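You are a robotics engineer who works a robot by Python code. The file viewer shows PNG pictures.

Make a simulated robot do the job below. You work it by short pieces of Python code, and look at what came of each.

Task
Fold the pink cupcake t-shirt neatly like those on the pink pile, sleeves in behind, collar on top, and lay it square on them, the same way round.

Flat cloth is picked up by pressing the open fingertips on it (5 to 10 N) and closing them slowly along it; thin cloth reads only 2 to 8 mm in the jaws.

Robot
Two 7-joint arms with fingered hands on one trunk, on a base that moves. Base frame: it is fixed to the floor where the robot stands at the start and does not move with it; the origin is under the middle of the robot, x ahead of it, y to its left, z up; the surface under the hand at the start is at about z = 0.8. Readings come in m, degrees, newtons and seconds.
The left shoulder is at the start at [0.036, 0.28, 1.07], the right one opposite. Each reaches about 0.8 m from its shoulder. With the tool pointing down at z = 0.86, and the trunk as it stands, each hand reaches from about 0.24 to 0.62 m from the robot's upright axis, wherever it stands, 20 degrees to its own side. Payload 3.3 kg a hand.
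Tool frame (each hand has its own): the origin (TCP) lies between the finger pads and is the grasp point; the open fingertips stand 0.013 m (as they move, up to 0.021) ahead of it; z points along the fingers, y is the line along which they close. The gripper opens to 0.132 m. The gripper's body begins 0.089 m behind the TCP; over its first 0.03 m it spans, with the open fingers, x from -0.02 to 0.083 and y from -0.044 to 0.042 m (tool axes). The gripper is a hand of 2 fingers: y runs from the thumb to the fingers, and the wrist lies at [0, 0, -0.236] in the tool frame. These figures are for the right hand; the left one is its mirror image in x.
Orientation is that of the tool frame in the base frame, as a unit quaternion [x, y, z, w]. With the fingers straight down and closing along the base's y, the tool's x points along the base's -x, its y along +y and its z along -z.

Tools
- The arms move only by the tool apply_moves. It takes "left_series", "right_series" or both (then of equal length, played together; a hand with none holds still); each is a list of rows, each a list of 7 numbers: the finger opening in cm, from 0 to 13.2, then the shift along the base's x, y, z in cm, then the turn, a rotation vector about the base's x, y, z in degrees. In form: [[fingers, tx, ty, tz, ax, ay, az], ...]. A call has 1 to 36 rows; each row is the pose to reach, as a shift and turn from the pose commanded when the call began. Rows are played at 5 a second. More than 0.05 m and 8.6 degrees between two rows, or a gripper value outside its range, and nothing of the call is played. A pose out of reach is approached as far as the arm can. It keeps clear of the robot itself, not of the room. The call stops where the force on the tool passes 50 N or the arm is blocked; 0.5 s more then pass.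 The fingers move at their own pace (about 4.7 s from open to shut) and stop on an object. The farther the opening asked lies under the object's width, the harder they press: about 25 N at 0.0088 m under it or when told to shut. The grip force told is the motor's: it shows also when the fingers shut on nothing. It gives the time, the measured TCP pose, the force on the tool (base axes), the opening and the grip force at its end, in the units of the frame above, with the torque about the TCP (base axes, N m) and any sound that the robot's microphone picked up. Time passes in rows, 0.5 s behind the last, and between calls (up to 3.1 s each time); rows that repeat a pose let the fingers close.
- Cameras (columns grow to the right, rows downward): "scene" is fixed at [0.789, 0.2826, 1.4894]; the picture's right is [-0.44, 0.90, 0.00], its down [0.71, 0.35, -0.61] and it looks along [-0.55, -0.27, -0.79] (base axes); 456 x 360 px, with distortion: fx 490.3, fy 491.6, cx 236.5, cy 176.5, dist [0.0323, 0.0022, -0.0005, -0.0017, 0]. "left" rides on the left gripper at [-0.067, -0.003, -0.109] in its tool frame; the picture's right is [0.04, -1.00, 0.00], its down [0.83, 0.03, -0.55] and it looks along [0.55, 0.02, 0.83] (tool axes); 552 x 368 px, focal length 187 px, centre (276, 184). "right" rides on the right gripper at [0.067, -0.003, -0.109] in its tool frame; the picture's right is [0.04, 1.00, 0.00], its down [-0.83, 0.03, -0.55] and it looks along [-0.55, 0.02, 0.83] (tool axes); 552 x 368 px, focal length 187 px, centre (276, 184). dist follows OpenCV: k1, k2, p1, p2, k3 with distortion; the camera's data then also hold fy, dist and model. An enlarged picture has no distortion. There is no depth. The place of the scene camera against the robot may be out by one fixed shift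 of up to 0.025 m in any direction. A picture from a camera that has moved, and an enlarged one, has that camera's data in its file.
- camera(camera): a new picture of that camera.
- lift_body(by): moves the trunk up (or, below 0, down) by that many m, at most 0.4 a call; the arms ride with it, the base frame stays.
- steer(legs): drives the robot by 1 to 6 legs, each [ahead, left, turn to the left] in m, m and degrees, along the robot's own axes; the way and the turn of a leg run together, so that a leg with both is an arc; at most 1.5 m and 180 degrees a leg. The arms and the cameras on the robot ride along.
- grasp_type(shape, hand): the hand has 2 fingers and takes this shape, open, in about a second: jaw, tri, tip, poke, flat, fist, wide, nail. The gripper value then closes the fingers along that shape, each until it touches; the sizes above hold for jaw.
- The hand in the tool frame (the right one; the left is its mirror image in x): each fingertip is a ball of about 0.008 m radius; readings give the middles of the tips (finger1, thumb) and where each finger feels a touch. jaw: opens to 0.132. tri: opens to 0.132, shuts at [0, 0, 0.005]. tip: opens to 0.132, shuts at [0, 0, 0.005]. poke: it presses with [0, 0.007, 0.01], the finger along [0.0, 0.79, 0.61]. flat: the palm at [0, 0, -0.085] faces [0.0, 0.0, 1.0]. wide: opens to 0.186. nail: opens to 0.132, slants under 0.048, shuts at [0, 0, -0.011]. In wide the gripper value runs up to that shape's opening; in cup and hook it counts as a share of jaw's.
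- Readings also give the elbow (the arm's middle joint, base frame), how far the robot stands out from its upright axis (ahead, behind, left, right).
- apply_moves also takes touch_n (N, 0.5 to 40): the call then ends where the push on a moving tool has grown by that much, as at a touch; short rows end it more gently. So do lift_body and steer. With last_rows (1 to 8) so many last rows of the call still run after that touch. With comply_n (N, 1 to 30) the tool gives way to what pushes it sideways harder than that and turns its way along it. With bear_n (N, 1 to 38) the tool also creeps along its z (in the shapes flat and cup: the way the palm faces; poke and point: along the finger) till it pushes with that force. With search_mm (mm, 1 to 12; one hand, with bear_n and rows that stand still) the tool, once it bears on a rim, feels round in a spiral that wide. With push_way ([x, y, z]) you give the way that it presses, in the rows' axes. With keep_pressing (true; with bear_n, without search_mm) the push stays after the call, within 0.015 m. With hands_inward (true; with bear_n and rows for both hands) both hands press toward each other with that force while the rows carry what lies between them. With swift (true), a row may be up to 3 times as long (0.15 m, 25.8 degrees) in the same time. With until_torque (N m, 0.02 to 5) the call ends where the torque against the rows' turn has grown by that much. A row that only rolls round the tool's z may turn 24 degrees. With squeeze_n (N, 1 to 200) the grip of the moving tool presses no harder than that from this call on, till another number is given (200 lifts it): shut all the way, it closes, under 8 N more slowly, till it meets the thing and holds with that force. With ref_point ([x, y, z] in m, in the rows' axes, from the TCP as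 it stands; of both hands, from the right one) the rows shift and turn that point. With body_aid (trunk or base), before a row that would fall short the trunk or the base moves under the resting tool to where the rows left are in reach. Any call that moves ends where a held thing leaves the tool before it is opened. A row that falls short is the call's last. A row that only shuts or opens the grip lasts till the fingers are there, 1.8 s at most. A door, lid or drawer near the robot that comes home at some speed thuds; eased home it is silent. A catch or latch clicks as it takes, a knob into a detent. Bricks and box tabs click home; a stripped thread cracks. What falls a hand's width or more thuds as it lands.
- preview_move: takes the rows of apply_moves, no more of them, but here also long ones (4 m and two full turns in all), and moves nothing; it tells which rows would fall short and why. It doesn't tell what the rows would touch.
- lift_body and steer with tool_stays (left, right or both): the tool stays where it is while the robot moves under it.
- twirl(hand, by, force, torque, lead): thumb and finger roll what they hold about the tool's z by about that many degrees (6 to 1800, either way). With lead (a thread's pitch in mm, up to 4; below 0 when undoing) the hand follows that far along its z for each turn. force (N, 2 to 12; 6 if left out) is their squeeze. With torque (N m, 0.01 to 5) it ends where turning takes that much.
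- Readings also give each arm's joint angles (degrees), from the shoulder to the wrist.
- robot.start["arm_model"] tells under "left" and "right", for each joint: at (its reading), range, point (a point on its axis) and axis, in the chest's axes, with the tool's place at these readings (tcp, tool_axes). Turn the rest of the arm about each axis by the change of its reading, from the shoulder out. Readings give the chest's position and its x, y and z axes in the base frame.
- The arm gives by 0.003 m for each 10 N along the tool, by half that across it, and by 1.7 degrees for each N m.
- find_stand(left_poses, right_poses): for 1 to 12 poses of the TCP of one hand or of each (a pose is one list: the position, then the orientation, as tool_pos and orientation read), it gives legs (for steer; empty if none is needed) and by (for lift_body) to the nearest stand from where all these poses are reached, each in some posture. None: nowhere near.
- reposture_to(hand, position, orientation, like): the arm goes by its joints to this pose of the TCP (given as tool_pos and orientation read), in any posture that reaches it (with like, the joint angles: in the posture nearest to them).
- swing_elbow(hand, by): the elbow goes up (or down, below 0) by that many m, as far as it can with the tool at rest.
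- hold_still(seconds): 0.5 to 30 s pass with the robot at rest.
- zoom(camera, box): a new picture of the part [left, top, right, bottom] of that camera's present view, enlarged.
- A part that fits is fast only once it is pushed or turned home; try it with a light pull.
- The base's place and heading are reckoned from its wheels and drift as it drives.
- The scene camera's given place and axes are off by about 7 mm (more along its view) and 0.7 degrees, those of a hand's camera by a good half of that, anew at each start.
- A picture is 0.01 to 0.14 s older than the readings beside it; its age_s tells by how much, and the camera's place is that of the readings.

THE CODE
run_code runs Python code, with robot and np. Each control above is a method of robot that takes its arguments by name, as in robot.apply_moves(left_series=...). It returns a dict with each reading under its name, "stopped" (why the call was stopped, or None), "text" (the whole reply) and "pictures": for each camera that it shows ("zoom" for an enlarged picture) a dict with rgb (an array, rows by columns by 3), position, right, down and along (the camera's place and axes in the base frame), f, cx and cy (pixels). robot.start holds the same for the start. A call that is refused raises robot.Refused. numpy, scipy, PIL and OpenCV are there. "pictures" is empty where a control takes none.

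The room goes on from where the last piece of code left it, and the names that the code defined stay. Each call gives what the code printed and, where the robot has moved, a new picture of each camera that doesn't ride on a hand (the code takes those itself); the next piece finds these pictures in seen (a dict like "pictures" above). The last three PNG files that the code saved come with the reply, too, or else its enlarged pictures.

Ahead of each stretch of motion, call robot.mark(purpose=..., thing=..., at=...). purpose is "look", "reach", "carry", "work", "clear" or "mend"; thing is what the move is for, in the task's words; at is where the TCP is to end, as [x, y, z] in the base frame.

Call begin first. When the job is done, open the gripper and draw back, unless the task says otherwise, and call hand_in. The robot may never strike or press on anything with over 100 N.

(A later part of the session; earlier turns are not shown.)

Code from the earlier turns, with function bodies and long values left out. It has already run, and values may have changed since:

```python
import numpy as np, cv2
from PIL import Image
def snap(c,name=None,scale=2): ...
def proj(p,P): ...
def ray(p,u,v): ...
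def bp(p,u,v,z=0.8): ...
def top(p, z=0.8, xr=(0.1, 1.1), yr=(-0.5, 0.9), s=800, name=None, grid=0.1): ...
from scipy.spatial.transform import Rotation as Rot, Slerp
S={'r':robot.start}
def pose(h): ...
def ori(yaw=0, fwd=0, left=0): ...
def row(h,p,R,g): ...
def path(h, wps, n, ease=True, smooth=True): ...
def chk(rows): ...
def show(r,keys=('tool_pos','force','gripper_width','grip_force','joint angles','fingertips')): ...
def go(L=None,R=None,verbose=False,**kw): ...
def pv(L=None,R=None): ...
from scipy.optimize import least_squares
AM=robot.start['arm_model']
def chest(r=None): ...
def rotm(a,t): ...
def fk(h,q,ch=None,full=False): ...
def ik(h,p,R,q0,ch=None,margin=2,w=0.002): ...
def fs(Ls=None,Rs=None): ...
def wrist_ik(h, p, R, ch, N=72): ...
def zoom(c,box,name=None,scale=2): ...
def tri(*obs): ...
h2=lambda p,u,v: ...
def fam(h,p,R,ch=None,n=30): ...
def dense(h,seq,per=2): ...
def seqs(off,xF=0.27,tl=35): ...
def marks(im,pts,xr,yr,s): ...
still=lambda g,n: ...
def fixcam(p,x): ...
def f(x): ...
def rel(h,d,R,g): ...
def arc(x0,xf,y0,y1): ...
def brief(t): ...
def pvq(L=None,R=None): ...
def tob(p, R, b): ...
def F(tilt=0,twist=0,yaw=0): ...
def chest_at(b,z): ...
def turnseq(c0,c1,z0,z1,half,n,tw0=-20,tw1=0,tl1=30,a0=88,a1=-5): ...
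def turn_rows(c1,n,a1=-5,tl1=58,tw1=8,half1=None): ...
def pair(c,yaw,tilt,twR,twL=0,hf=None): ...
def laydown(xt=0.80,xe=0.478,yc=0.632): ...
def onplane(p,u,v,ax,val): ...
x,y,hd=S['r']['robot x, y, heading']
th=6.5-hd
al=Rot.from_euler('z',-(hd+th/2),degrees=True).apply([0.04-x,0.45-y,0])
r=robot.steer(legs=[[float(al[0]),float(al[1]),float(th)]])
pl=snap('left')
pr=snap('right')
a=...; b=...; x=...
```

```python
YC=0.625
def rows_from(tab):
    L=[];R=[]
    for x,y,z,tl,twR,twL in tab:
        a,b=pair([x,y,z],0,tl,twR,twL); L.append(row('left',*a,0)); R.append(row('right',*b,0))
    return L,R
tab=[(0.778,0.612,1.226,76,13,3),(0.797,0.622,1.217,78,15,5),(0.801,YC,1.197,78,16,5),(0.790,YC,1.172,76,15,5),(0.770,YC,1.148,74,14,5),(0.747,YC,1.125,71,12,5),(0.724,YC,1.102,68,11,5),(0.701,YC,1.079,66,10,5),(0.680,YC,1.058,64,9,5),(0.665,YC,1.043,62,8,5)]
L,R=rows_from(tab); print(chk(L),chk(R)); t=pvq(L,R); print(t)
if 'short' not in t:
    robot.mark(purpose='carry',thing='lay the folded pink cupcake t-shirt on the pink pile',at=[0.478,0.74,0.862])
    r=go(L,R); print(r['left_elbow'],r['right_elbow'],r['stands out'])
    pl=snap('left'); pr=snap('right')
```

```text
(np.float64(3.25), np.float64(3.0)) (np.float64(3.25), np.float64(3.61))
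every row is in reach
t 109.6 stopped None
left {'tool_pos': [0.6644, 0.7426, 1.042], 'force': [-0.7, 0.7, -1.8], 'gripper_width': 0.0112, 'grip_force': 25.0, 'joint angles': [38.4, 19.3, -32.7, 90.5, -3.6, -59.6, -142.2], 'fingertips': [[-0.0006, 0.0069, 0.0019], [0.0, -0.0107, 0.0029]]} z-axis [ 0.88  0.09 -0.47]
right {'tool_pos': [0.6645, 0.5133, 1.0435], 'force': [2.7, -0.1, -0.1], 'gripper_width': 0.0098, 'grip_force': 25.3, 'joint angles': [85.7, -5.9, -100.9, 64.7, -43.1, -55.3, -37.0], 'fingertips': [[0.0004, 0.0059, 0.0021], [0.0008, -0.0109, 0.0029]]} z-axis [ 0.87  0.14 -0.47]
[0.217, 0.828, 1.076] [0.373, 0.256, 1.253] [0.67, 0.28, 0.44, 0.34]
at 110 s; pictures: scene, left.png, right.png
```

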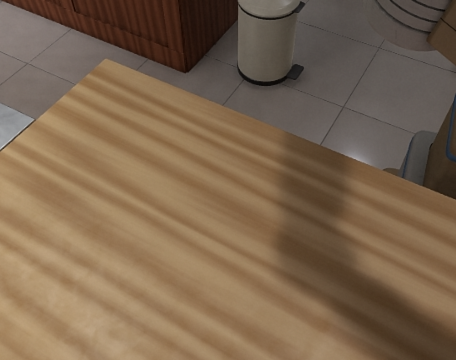

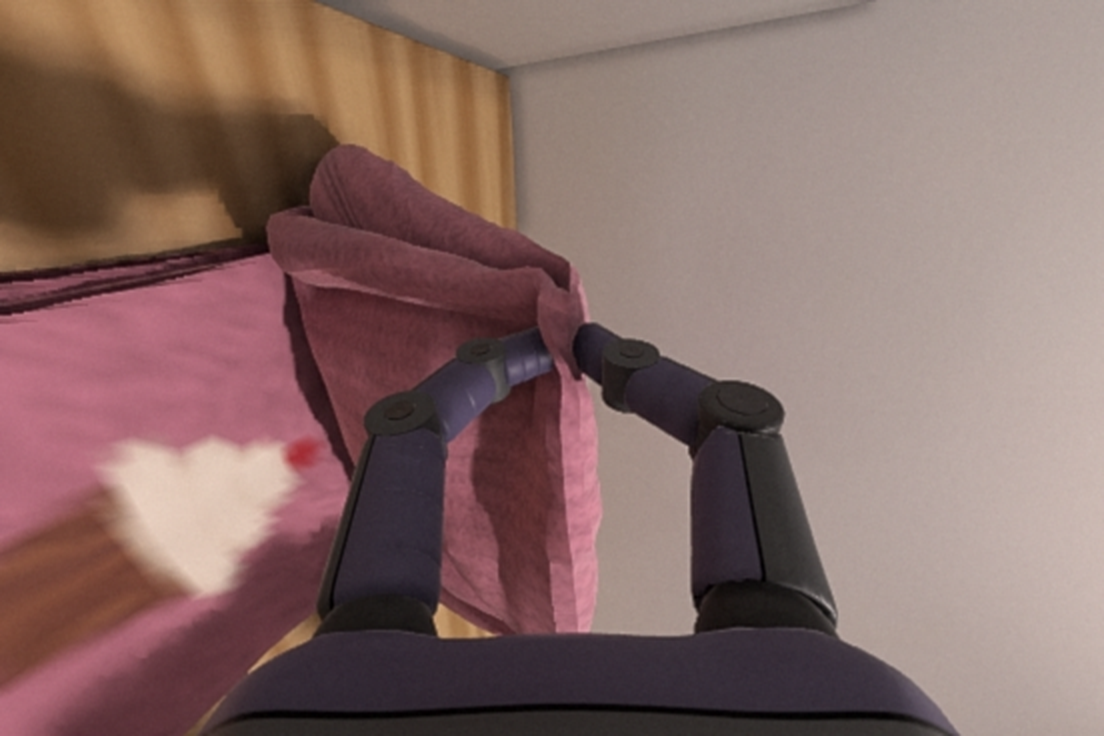

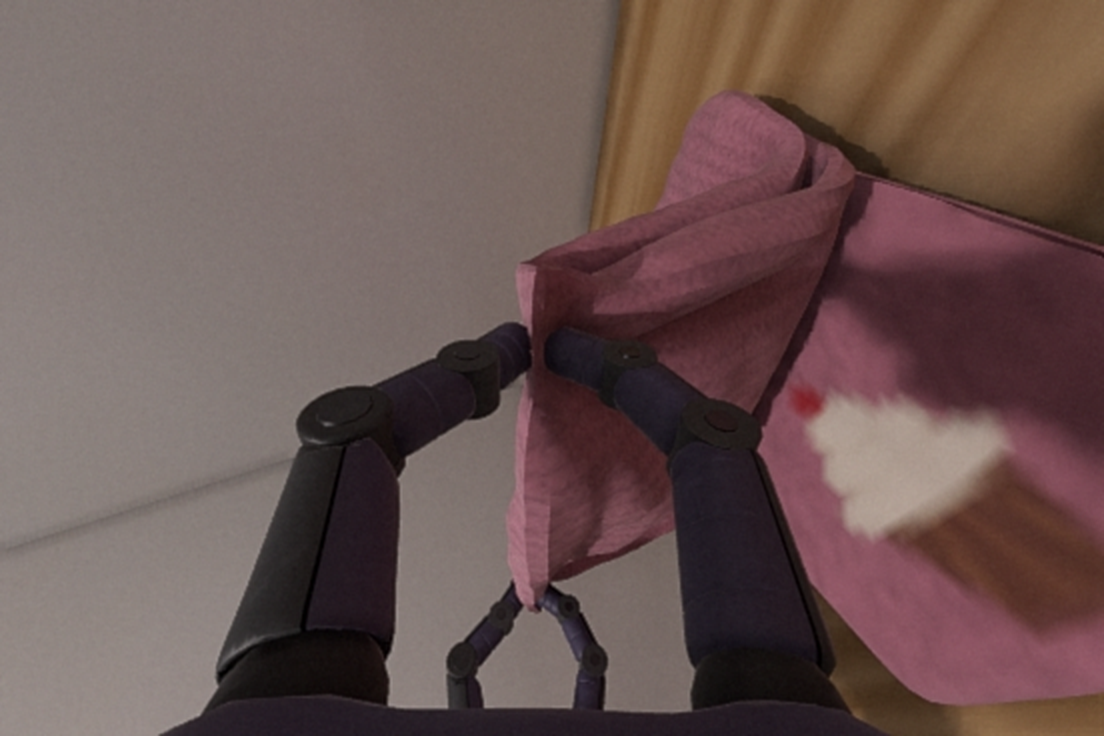

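```python
r=S['r']; print(r['time_s'],r['robot x, y, heading'],r['chest position'],r['left_joint angles'])
print('cherry',tri(h2(pl,302,453),h2(pr,806,402)))
for z in (0.83,0.838):
    print(z,'L edge(left cam)',bp(pl,0,318/2,z).round(3),bp(pl,270/2,254/2,z).round(3),'R edge(right cam)',bp(pr,860/2,175/2,z).round(3),bp(pr,1104/2,252/2,z).round(3))
print('wall',bp(pl,320/2,0,0.8).round(3),bp(pl,508/2,72/2,0.8).round(3))
a=top(pl,0.834,(0.4,0.95),(0.4,0.95),1000,grid=0.05); b=top(pr,0.834,(0.4,0.95),(0.4,0.95),1000,grid=0.05)
Image.fromarray(np.hstack([a,b])).save('c.png')
# does a least-motion IK explain the last move?
q=np.array([60.6,3.6,-19.3,70.5,-5.3,-54.3,-157.5])
for x,y,z,tl,twR,twL in tab:
    a,_=pair([x,y,z],0,tl,twR,twL); q,e,er=ik('left',a[0],a[1],q,margin=1,w=0.002)
print(q.round(1),fk('left',q,full=True)[2][3].round(3))
```

```text
109.6 [0.0457, 0.4451, 5.7] [0.0512, 0.4473, 1.2816] [38.4, 19.3, -32.7, 90.5, -3.6, -59.6, -142.2]
cherry (array([0.6574, 0.624 , 0.833 ]), array([0.0025, 0.0025]))
0.83 L edge(left cam) [0.584 0.754 0.83 ] [0.69  0.759 0.83 ] R edge(right cam) [0.7   0.483 0.83 ] [0.601 0.486 0.83 ]
0.838 L edge(left cam) [0.583 0.756 0.838] [0.687 0.76  0.838] R edge(right cam) [0.696 0.481 0.838] [0.6   0.485 0.838]
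wall [0.794 0.905 0.8  ] [1.021 0.897 0.8  ]
[  34.9   11.8  -24.6   89.3    2.7  -59.2 -158.1] [0.215 0.794 1.059]
at 110 s; pictures: c.png
```

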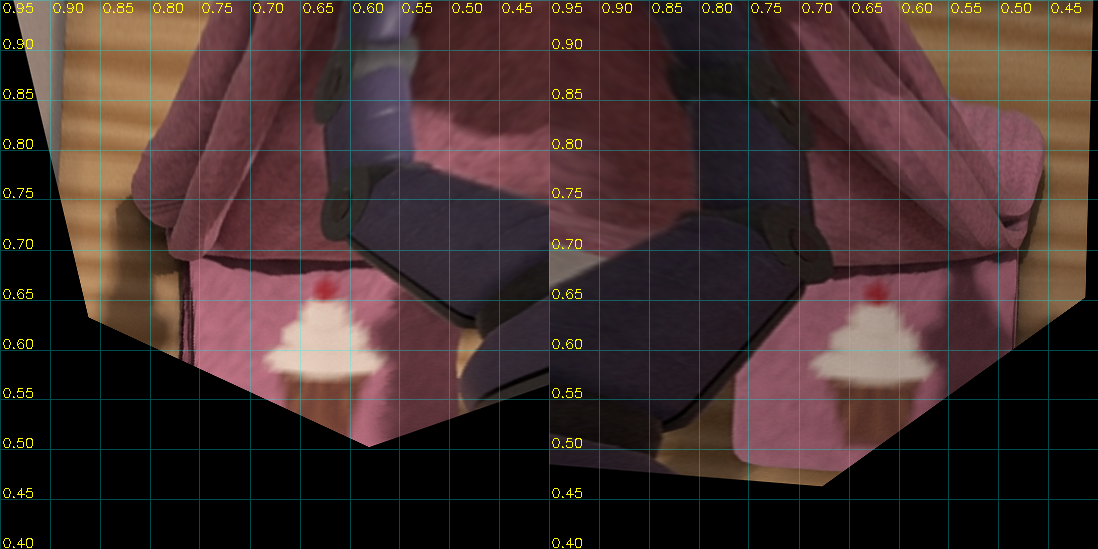

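```python
zL=zoom('left',[110,55,300,180],'a.png'); zR=zoom('right',[270,30,460,160],'b.png')
print(pl['position'],pr['position'])
```

```text
[0.5643 0.8003 1.098 ] [0.5784 0.4327 1.0924]
at 110 s; pictures: a.png, b.png
```

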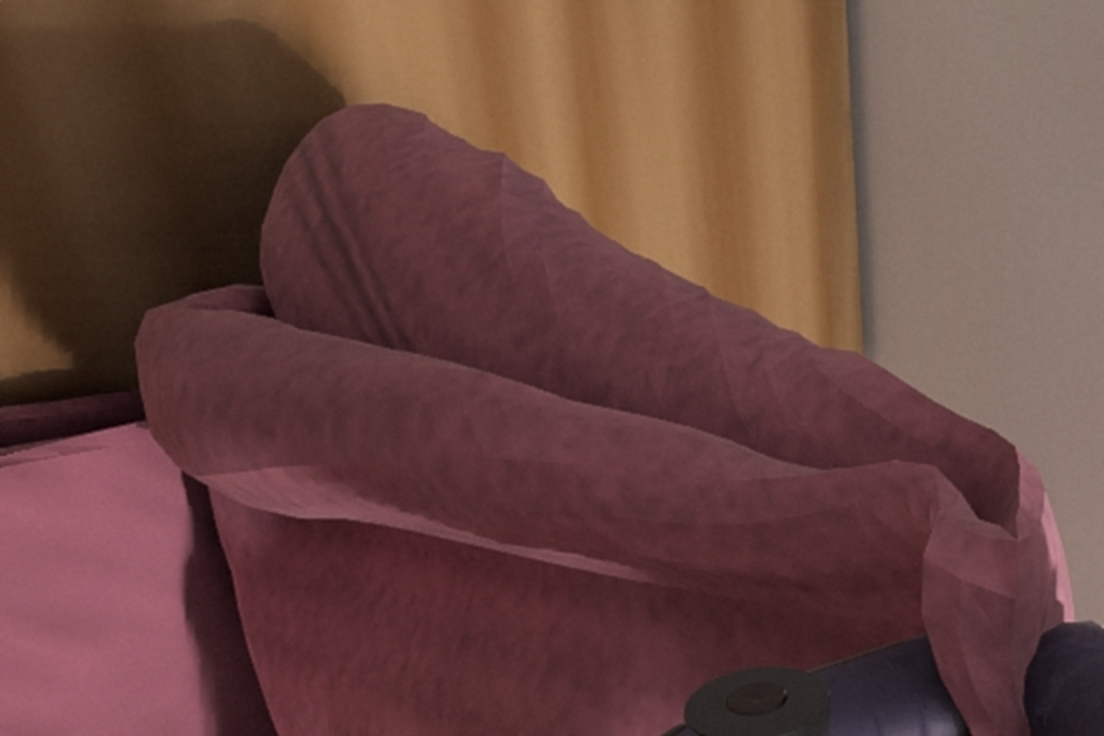

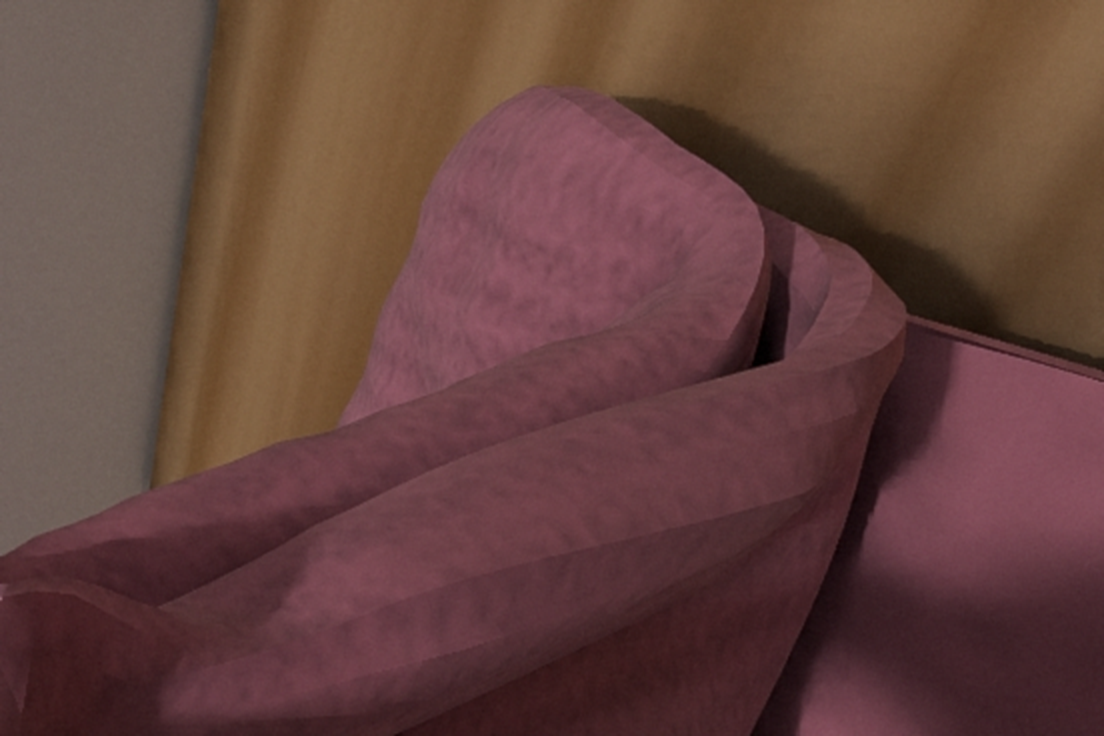

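```python
def chest_at(b,z):
    Rz=Rot.from_euler('z',b[2],degrees=True).as_matrix()
    return np.array([b[0],b[1],0])+Rz@np.array([0.0062,0,z]), Rz@Rot.from_euler('y',0.7,degrees=True).as_matrix()
def ik7(h,p,R,q0,ch,j7):
    lo,hi=np.array(AM[h]['range']).T; Rm=R.as_matrix()
    def f(q):
        P,RT=fk(h,q,ch); return np.r_[(P-p)*100,Rot.from_matrix(RT@Rm.T).as_rotvec()*20,0.02*(q[6]-j7)]
    s=least_squares(f,np.clip(q0,lo+1,hi-1),bounds=(lo,hi)); return s.x,np.linalg.norm(s.fun[:3])/100
low=[(0.665,1.043,62,8,5),(0.58,0.96,58,5,5),(0.50,0.885,55,0,5),(0.46,0.86,55,0,5),(0.42,0.87,55,0,5)]
for b in ((0.046,0.445,5.7),(-0.01,0.42,13),(-0.015,0.39,16),(-0.02,0.44,8),(0.0,0.37,19)):
    ch=chest_at(b,1.2816); q=np.array(S['r']['left_joint angles']); out=[]
    W=[pair([x,0.622,z],0,tl,a_,b_) for x,z,tl,a_,b_ in low]
    for w in W:
        q,e=ik7('left',w[0][0],w[0][1],q,ch,-140); out.append((round(e,3),fk('left',q,ch,True)[2][3].round(2).tolist()))
    print(b,out)
    print('   ',pvq(dense('left',[tob(*w[0],b) for w in W],4),dense('right',[tob(*w[1],b) for w in W],4)))
```

```text
(0.046, 0.445, 5.7) [(np.float64(0.0), [0.22, 0.83, 1.08]), (np.float64(0.0), [0.16, 0.86, 1.05]), (np.float64(0.0), [0.12, 0.9, 1.06]), (np.float64(0.0), [0.12, 0.91, 1.07]), (np.float64(0.0), [0.2, 0.91, 1.11])]
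    every row is in reach
(-0.01, 0.42, 13) [(np.float64(0.0), [0.19, 0.77, 1.14]), (np.float64(0.0), [0.12, 0.8, 1.07]), (np.float64(0.0), [0.06, 0.82, 1.04]), (np.float64(0.0), [0.03, 0.84, 1.04]), (np.float64(0.0), [0.01, 0.86, 1.05])]
    every row is in reach
(-0.015, 0.39, 16) [(np.float64(0.0), [0.19, 0.74, 1.17]), (np.float64(0.0), [0.12, 0.77, 1.09]), (np.float64(0.0), [0.05, 0.79, 1.05]), (np.float64(0.0), [0.02, 0.8, 1.04]), (np.float64(0.0), [-0.02, 0.82, 1.04])]
    every row is in reach
(-0.02, 0.44, 8) [(np.float64(0.0), [0.2, 0.79, 1.13]), (np.float64(0.0), [0.13, 0.82, 1.07]), (np.float64(0.0), [0.07, 0.85, 1.04]), (np.float64(0.0), [0.05, 0.86, 1.04]), (np.float64(0.0), [0.04, 0.89, 1.06])]
    every row is in reach
(0.0, 0.37, 19) [(np.float64(0.0), [0.19, 0.72, 1.17]), (np.float64(0.0), [0.11, 0.76, 1.09]), (np.float64(0.0), [0.05, 0.78, 1.05]), (np.float64(0.0), [0.01, 0.79, 1.04]), (np.float64(0.0), [-0.03, 0.8, 1.04])]
    every row is in reach
at 110 s; pictures: scene
```

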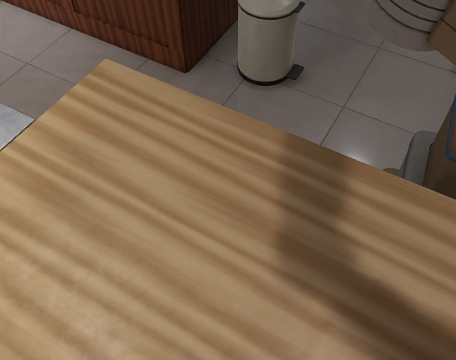

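```python
def leg_to(b):
    x,y,hd=S['r']['robot x, y, heading']; th=b[2]-hd
    al=Rot.from_euler('z',-(hd+th/2),degrees=True).apply([b[0]-x,b[1]-y,0]); return [[float(al[0]),float(al[1]),float(th)]]
robot.mark(purpose='carry',thing='lay the folded pink cupcake t-shirt on the pink pile',at=[0.478,0.737,0.862])
r=robot.steer(legs=leg_to((-0.012,0.39,16)),tool_stays='both'); S['r']=r; show(r); print(r['robot x, y, heading'],r['left_elbow'],r['stands out'])
YC=0.622
if r['stopped'] is None and r['left_elbow'][1]<0.80:
    tab=[(0.652,0.624,1.030,62,7,5),(0.630,0.623,1.008,61,6,5),(0.605,YC,0.983,60,5,5),(0.580,YC,0.958,59,4,4),(0.556,YC,0.935,58,3,4),(0.536,YC,0.916,57,2,3),(0.523,YC,0.904,57,2,3)]
    L,R=rows_from(tab); print(chk(L),chk(R)); t=pvq(L,R); print(t)
    if 'short' not in t:
        r=go(L,R); print(r['left_elbow'],r['right_elbow'],r['stands out'])
pl=snap('left'); pr=snap('right')
```

```text
t 112.2 stopped None
left {'tool_pos': [0.6675, 0.7413, 1.0414], 'force': [-0.8, -0.1, -1.9], 'gripper_width': 0.0112, 'grip_force': 25.5, 'joint angles': [61.0, 2.7, -34.8, 42.2, -11.0, -33.4, -146.0], 'fingertips': [[-0.0006, 0.0069, 0.0019], [0.0, -0.0107, 0.0029]]} z-axis [ 0.88  0.08 -0.47]
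right {'tool_pos': [0.6664, 0.5122, 1.0432], 'force': [2.5, 0.6, -0.3], 'gripper_width': 0.0098, 'grip_force': 24.6, 'joint angles': [85.1, -6.3, -101.5, 47.2, -38.7, -48.8, -41.8], 'fingertips': [[0.0004, 0.0059, 0.0021], [0.0008, -0.0109, 0.0029]]} z-axis [ 0.88  0.14 -0.46]
[-0.0132, 0.3884, 16.2] [0.185, 0.737, 1.159] [0.77, 0.3, 0.35, 0.34]
(np.float64(3.54), np.float64(1.41)) (np.float64(3.54), np.float64(1.41))
every row is in reach
t 114.3 stopped None
left {'tool_pos': [0.5211, 0.7361, 0.905], 'force': [-0.3, 0.2, -2.3], 'gripper_width': 0.0112, 'grip_force': 25.1, 'joint angles': [29.5, 19.2, -38.3, 80.4, -5.8, -40.1, -142.9], 'fingertips': [[-0.0006, 0.0069, 0.0019], [0.0, -0.0107, 0.0029]]} z-axis [ 0.84  0.05 -0.54]
right {'tool_pos': [0.522, 0.5066, 0.9041], 'force': [2.7, 0.5, -0.7], 'gripper_width': 0.0098, 'grip_force': 24.6, 'joint angles': [66.0, -11.0, -100.0, 57.1, -47.1, -72.5, -27.6], 'fingertips': [[0.0004, 0.0059, 0.0021], [0.0008, -0.0109, 0.0029]]} z-axis [ 0.84  0.04 -0.55]
[0.057, 0.785, 1.048] [0.306, 0.277, 1.162] [0.63, 0.3, 0.44, 0.34]
at 115 s; pictures: scene, left.png, right.png
```

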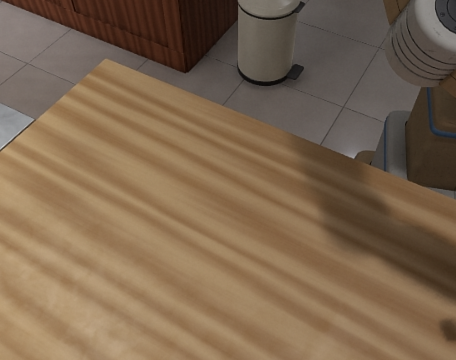

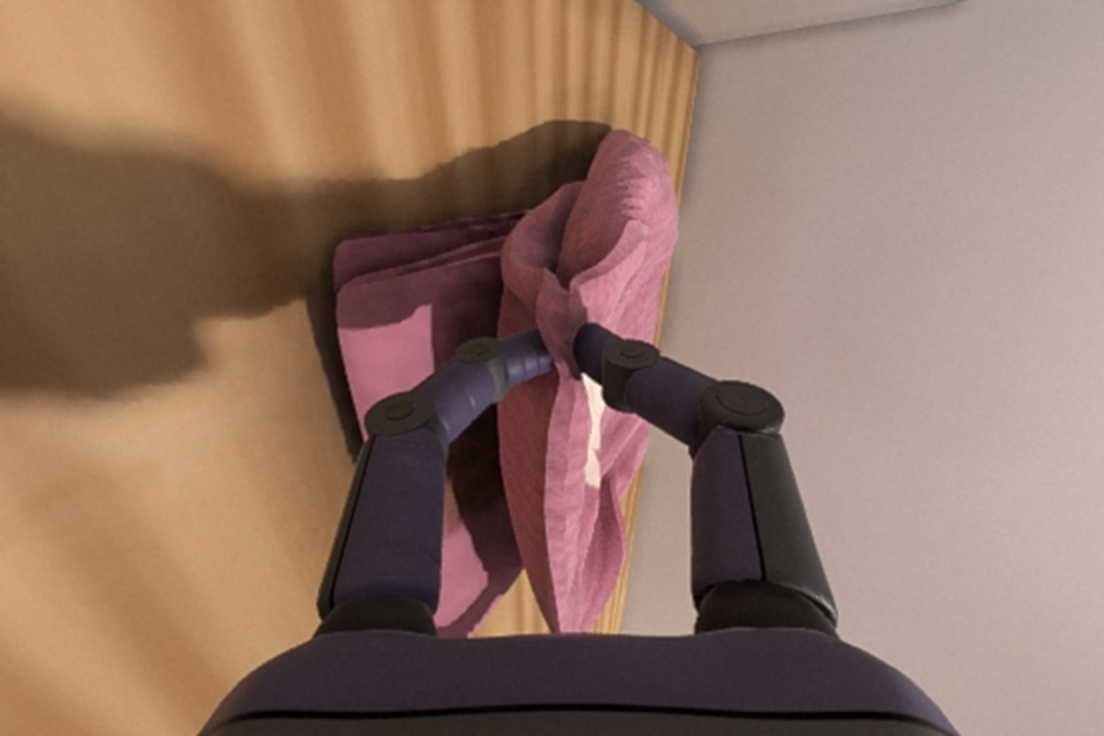

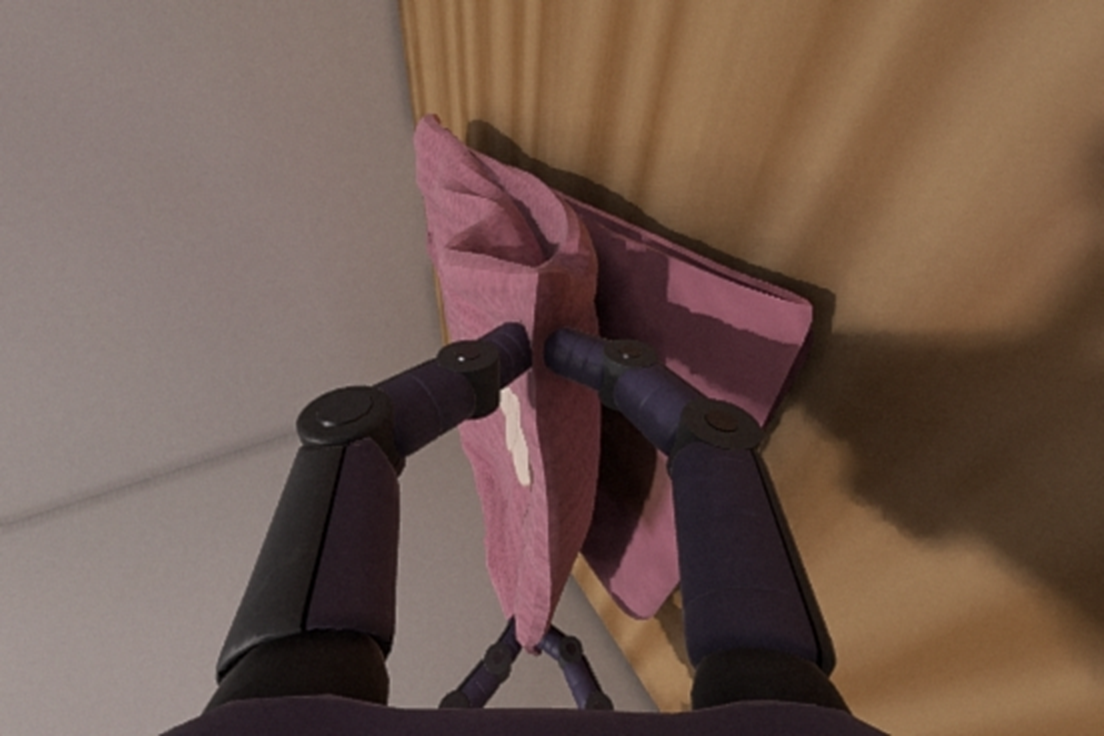

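```python
zL=zoom('left',[160,50,385,200],'a.png'); zR=zoom('right',[195,45,420,195],'b.png')
print(pl['position'],pr['position'])
for z in (0.84,0.86): print(z,'L corner',bp(pl,620/2,130/2,z).round(3),bp(pl,665/2,160/2,z).round(3),bp(pl,575/2,182/2,z).round(3),'R corner',bp(pr,432/2,114/2,z).round(3),bp(pr,470/2,150/2,z).round(3),bp(pr,540/2,180/2,z).round(3))
print('pile near corners',tri(h2(pl,338,295),h2(pr,648,618)),tri(h2(pl,445,636),h2(pr,812,305)))
print(bp(pl,337/2,300/2,0.828).round(3),bp(pl,365/2,430/2,0.828).round(3),bp(pr,812/2,305/2,0.828).round(3),bp(pr,765/2,425/2,0.828).round(3))
```

```text
[0.428  0.7981 0.9686] [0.4335 0.4369 0.9645]
0.84 L corner [0.712 0.806 0.84 ] [0.814 0.783 0.84 ] [0.649 0.779 0.84 ] R corner [0.811 0.451 0.84 ] [0.734 0.469 0.84 ] [0.635 0.474 0.84 ]
0.86 L corner [0.668 0.805 0.86 ] [0.754 0.786 0.86 ] [0.615 0.782 0.86 ] R corner [0.75  0.448 0.86 ] [0.686 0.464 0.86 ] [0.602 0.468 0.86 ]
pile near corners (array([0.4913, 0.7544, 0.8284]), array([0.0033, 0.0033])) (array([0.4884, 0.4938, 0.8176]), array([0.0041, 0.0041]))
[0.494 0.752 0.828] [0.487 0.695 0.828] [0.48  0.489 0.828] [0.477 0.541 0.828]
at 115 s; pictures: a.png, b.png
```

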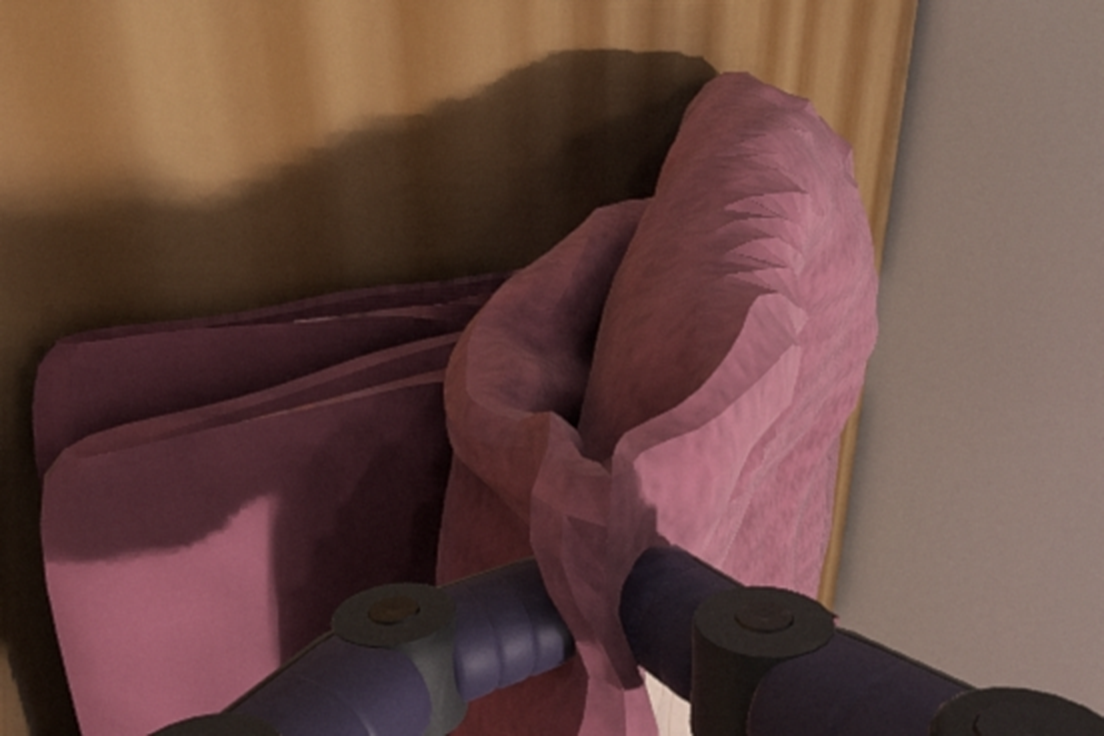

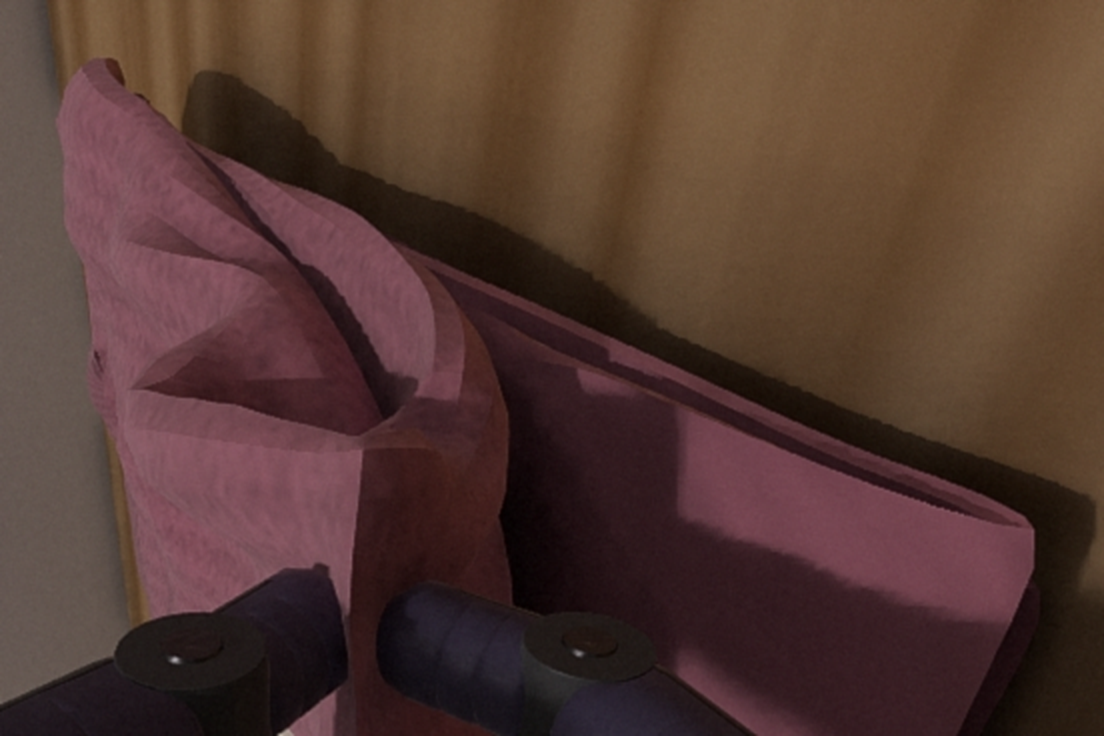

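```python
def rows2(tab,yaw=0):
    L=[];R=[]
    for x,y,z,tl,twR,twL,hf,g in tab:
        a,b=pair([x,y,z],yaw,tl,twR,twL,hf); L.append(row('left',*a,g)); R.append(row('right',*b,g))
    return L,R
down=[(0.508,YC,0.890,58,2,2,0.115,0),(0.488,YC,0.872,59,2,1,0.115,0),(0.468,YC,0.859,60,2,0,0.115,0),(0.455,YC,0.853,60,2,0,0.115,0),(0.451,YC,0.852,60,2,0,0.115,0)]
for twR,twL in ((12,-8),(8,-4),(16,-10)):
    slide=[(0.451+0.016*t,YC,0.852-0.003*t,60,2+(twR-2)*t,twL*t,0.115-0.041*t,3.8) for t in np.linspace(0.2,1,5)]
    up=[(x,YC,z,tl,twR,twL,0.074,0) for x,z,tl in ((0.49,0.89,60),(0.53,0.95,62),(0.57,1.02,64),(0.60,1.10,66),(0.63,1.17,68),(0.65,1.23,70))]
    L,R=rows2(down+slide+up); print(twR,twL,pvq(L,R))
for b in ((0.046,0.445,5.7),(0.046,0.48,5),(0.046,0.47,7),(0.04,0.45,9)):
  for x in (0.79,0.80):
    W=[pair([0.7,YC,1.228],0,72,14,-8,0.074),pair([x-0.02,YC,1.226],0,76,17,-6,0.074),pair([x,YC,1.2],0,78,20,-5,0.074),pair([x-0.012,YC,1.172],0,76,18,-5,0.074),pair([0.70,YC,1.08],0,66,14,-8,0.074)]
    print(b,x,pvq(dense('left',[tob(*w[0],b) for w in W],4),dense('right',[tob(*w[1],b) for w in W],4)))
```

```text
12 -8 every row is in reach
8 -4 right hand would fall short: row 8, 9, 10 (row 8: the arm would meet the robot's body; short by 0.009 m and 1.0 degrees; another posture of the arm reaches the last pose;
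16 -10 every row is in reach
(0.046, 0.445, 5.7) 0.79 every row is in reach
(0.046, 0.445, 5.7) 0.8 right hand would fall short: row 9, 10, 11, 12, 13, 14, 15, 16 (row 9: the arm would meet the robot's body; short by 0.008 m and 1.0 degrees; another posture of the arm r
(0.046, 0.48, 5) 0.79 every row is in reach
(0.046, 0.48, 5) 0.8 every row is in reach
(0.046, 0.47, 7) 0.79 every row is in reach
(0.046, 0.47, 7) 0.8 every row is in reach
(0.04, 0.45, 9) 0.79 every row is in reach
(0.04, 0.45, 9) 0.8 every row is in reach
at 115 s; pictures: scene
```

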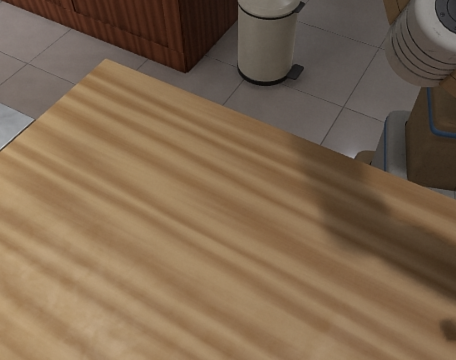

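```python
robot.mark(purpose='mend',thing='side folds of the pink cupcake t-shirt that rolled out: grip the cross fold further in',at=[0.451,0.737,0.852])
L,R=rows2(down); print(chk(L),chk(R))
r=go(L,R); print(r['left_elbow'],r['stands out'])
pl=snap('left'); pr=snap('right')
```

```text
(np.float64(2.69), np.float64(1.42)) (np.float64(2.69), np.float64(1.14))
t 116.7 stopped None
left {'tool_pos': [0.4506, 0.7378, 0.8523], 'force': [0.2, -0.1, -2.3], 'gripper_width': 0.0112, 'grip_force': 24.2, 'joint angles': [16.1, 26.7, -40.9, 86.9, 2.8, -28.2, -144.4], 'fingertips': [[-0.0006, 0.0069, 0.0019], [0.0, -0.0107, 0.0029]]} z-axis [ 0.87  0.   -0.5 ]
right {'tool_pos': [0.4506, 0.5067, 0.8529], 'force': [3.2, 0.5, 0.0], 'gripper_width': 0.0098, 'grip_force': 25.0, 'joint angles': [53.8, -10.8, -108.2, 62.3, -15.6, -85.8, -48.2], 'fingertips': [[0.0004, 0.0059, 0.0021], [0.0008, -0.0109, 0.0029]]} z-axis [ 0.87  0.04 -0.5 ]
[-0.013, 0.801, 1.029] [0.56, 0.3, 0.47, 0.34]
at 117 s; pictures: scene, left.png, right.png
```

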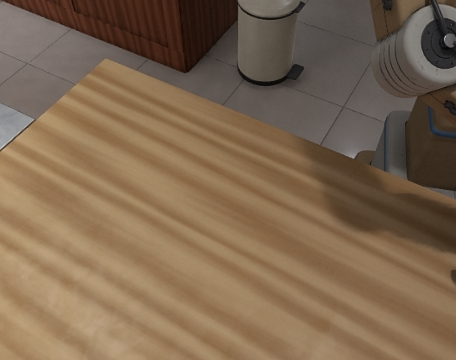

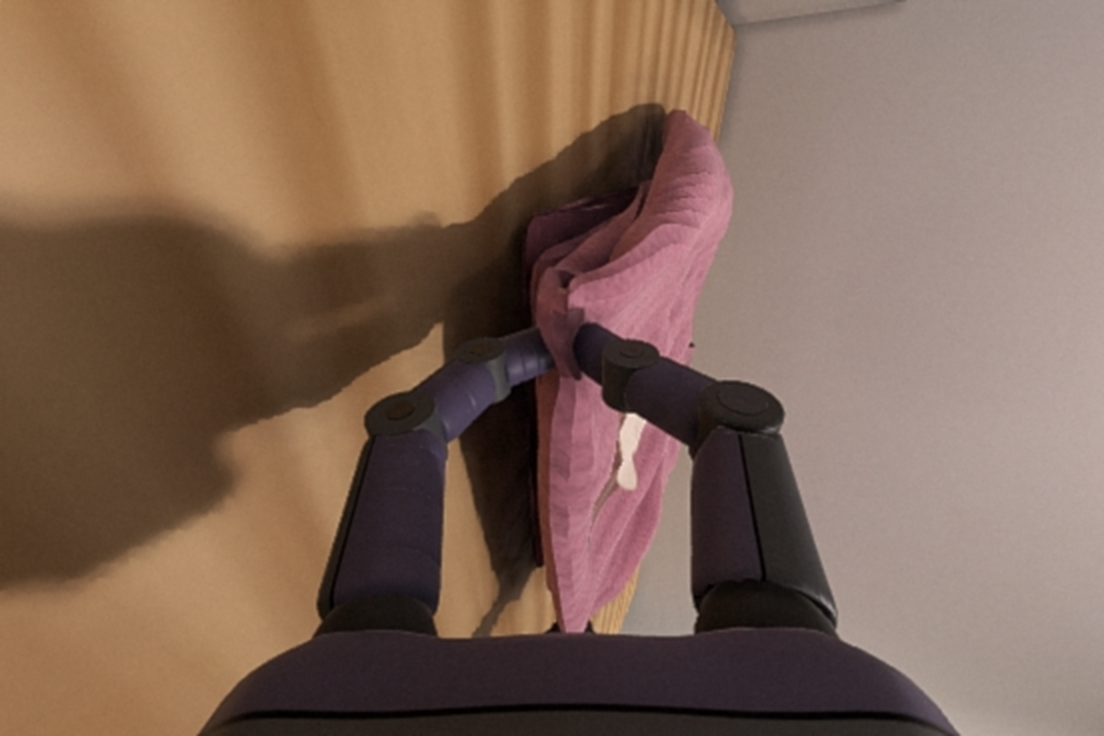

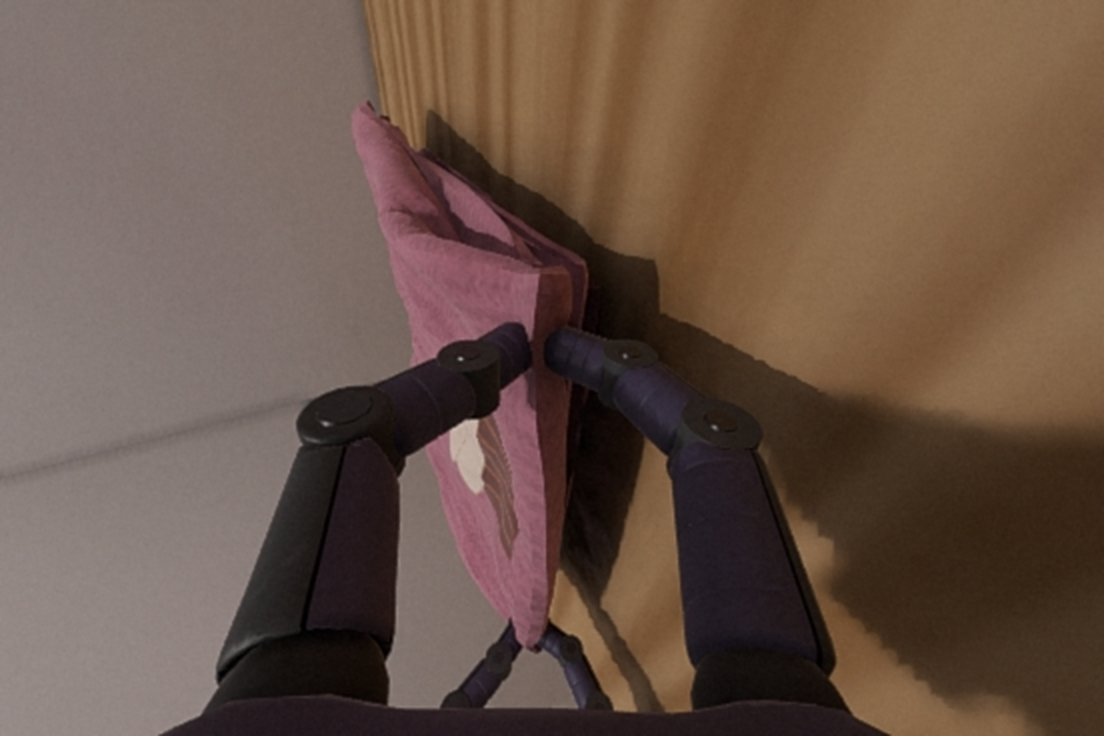

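```python
zoom('left',[230,40,400,200],'c.png')
op=[(0.451,YC,0.852,60,2,0,0.115,g) for g in (1.6,2.2,2.8,3.3,3.6)]
slide=[(0.451+0.006*t,YC,0.852-0.003*t,60,2+11*t,-9*t,0.115-0.041*t,3.6) for t in (0.1,0.3,0.5,0.7,0.9,1)]
L,R=rows2(op+slide); t=pvq(L,R); print(t)
if 'short' not in t:
    r=go(L,R); print(r['left_elbow'],r['stands out'])
pl=snap('left'); pr=snap('right')
```

```text
every row is in reach
t 121.0 stopped None
left {'tool_pos': [0.4581, 0.6962, 0.8488], 'force': [-0.3, 0.3, -1.9], 'gripper_width': 0.0347, 'grip_force': 0.1, 'joint angles': [18.9, 25.8, -41.5, 83.6, -6.6, -21.9, -140.0], 'fingertips': [[-0.0001, 0.0263, 0.0056], [-0.0004, -0.0263, 0.005]]} z-axis [ 0.86 -0.15 -0.49]
right {'tool_pos': [0.4568, 0.5478, 0.8492], 'force': [2.7, 0.1, -0.1], 'gripper_width': 0.0364, 'grip_force': 0.0, 'joint angles': [58.0, -12.5, -117.3, 60.1, -10.8, -73.8, -45.3], 'fingertips': [[-0.0003, 0.0263, 0.0052], [0.0001, -0.0273, 0.0049]]} z-axis [ 0.85  0.22 -0.48]
[0.0, 0.8, 1.032] [0.57, 0.3, 0.47, 0.34]
at 121 s; pictures: scene, c.png, left.png, right.png
```

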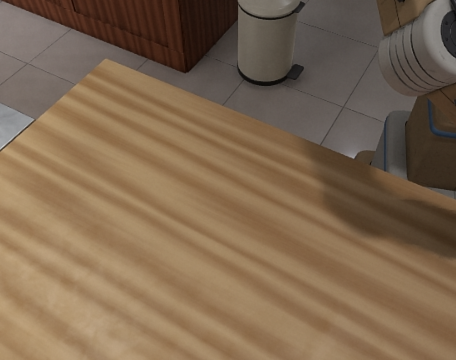

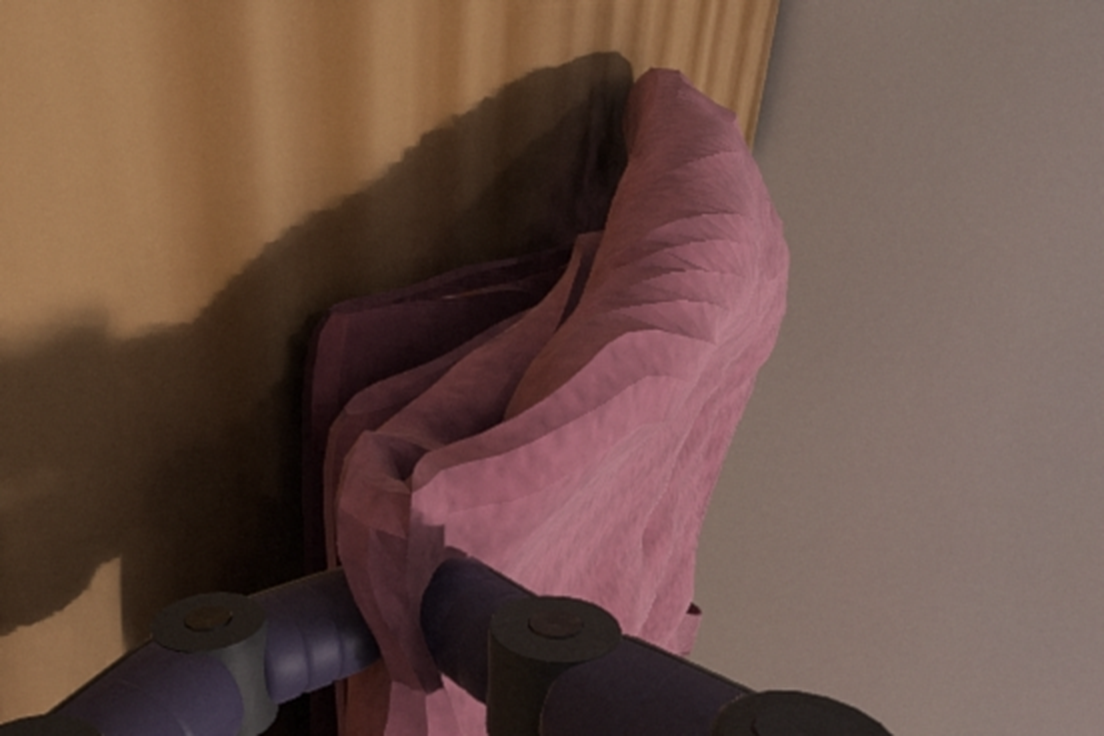

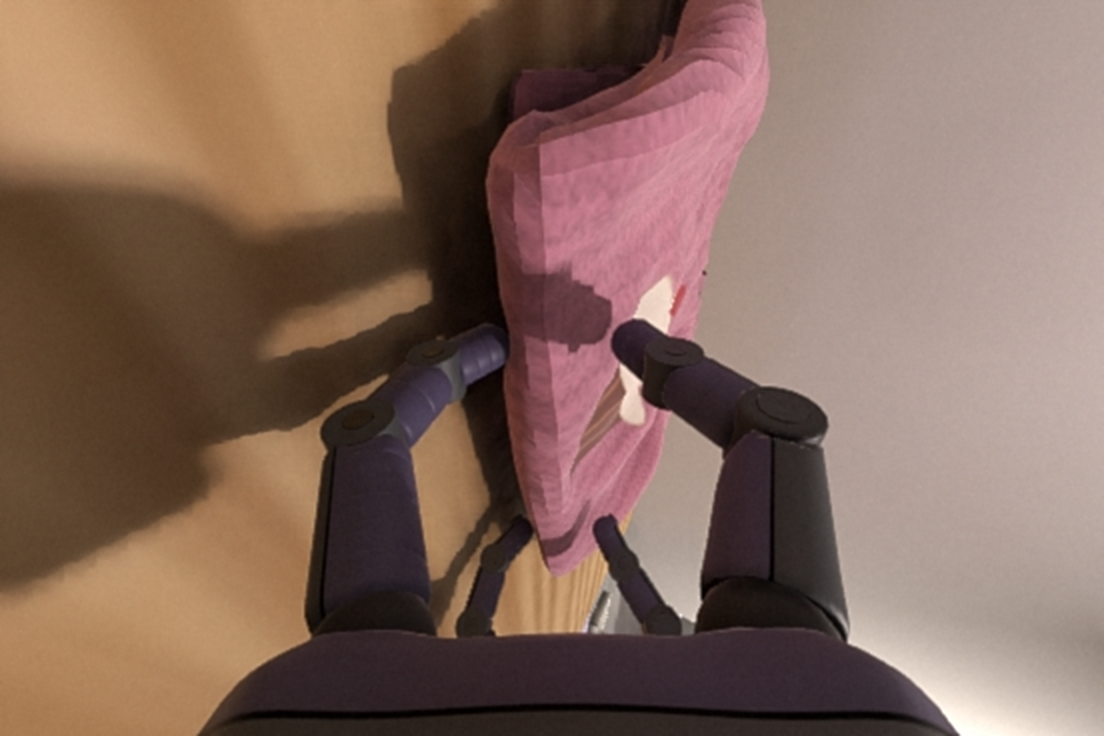

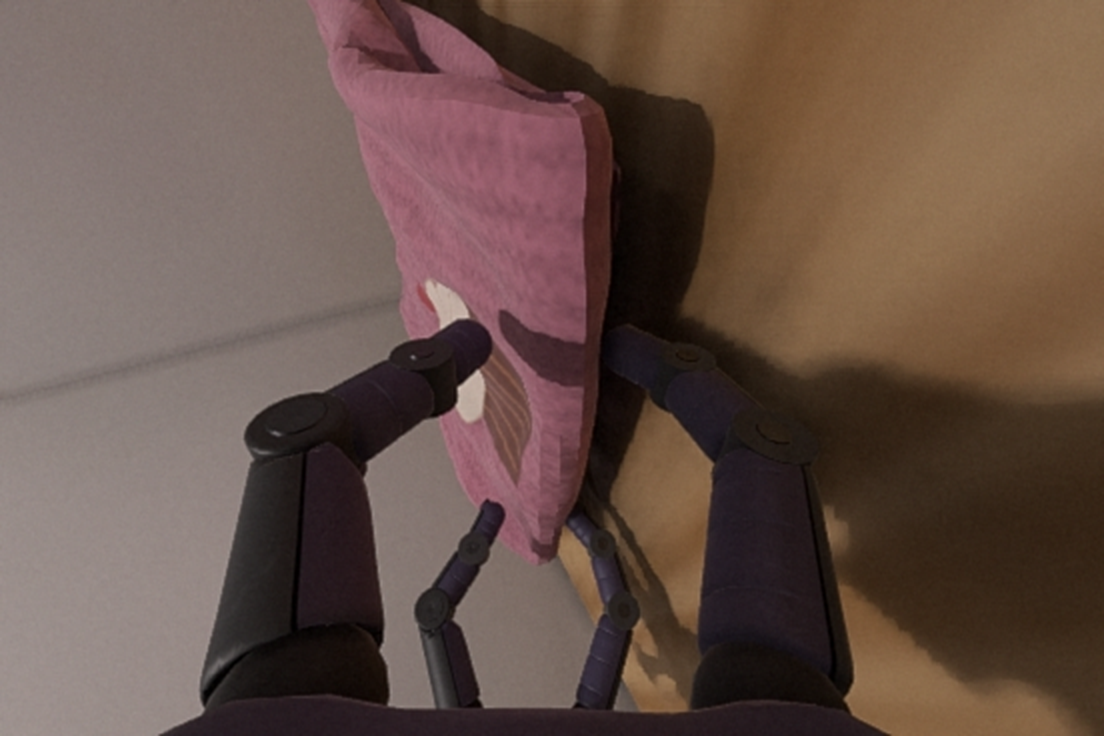

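```python
z1=zoom('left',[215,235,335,315],'a.png'); z2=zoom('right',[215,230,335,310],'b.png')
print('L corner',tri(h2(pl,515,135),h2(pr,545,560)),'R corner',tri(h2(pr,595,108),h2(pl,556,572)))
for h in('left','right'):
    p,Rr=pose(h); print(h,[ (p+Rr.apply(t)).round(3) for t in S['r'][h+'_fingertips']])
# crest line seen by each camera, cut with the crest height
for z in(0.835,0.845):
    print(z,bp(pl,525/2,340/2,z).round(3),bp(pl,535/2,450/2,z).round(3),bp(pr,595/2,340/2,z).round(3),bp(pr,580/2,450/2,z).round(3))
print('cup base',tri(h2(pl,575,470),h2(pr,530,425)))
```

```text
L corner (array([0.4528, 0.7625, 0.8459]), array([0.0003, 0.0003])) R corner (array([0.4595, 0.4791, 0.8403]), array([0.0005, 0.0005]))
left [array([0.45 , 0.695, 0.823]), array([0.476, 0.696, 0.869])]
right [array([0.448, 0.549, 0.824]), array([0.475, 0.549, 0.871])]
0.835 [0.462 0.695 0.835] [0.46  0.63  0.835] [0.452 0.544 0.835] [0.449 0.61  0.835]
0.845 [0.449 0.708 0.845] [0.447 0.653 0.845] [0.44  0.53  0.845] [0.438 0.586 0.845]
cup base (array([0.4712, 0.608 , 0.8502]), array([0.0005, 0.0005]))
at 121 s; pictures: a.png, b.png
```

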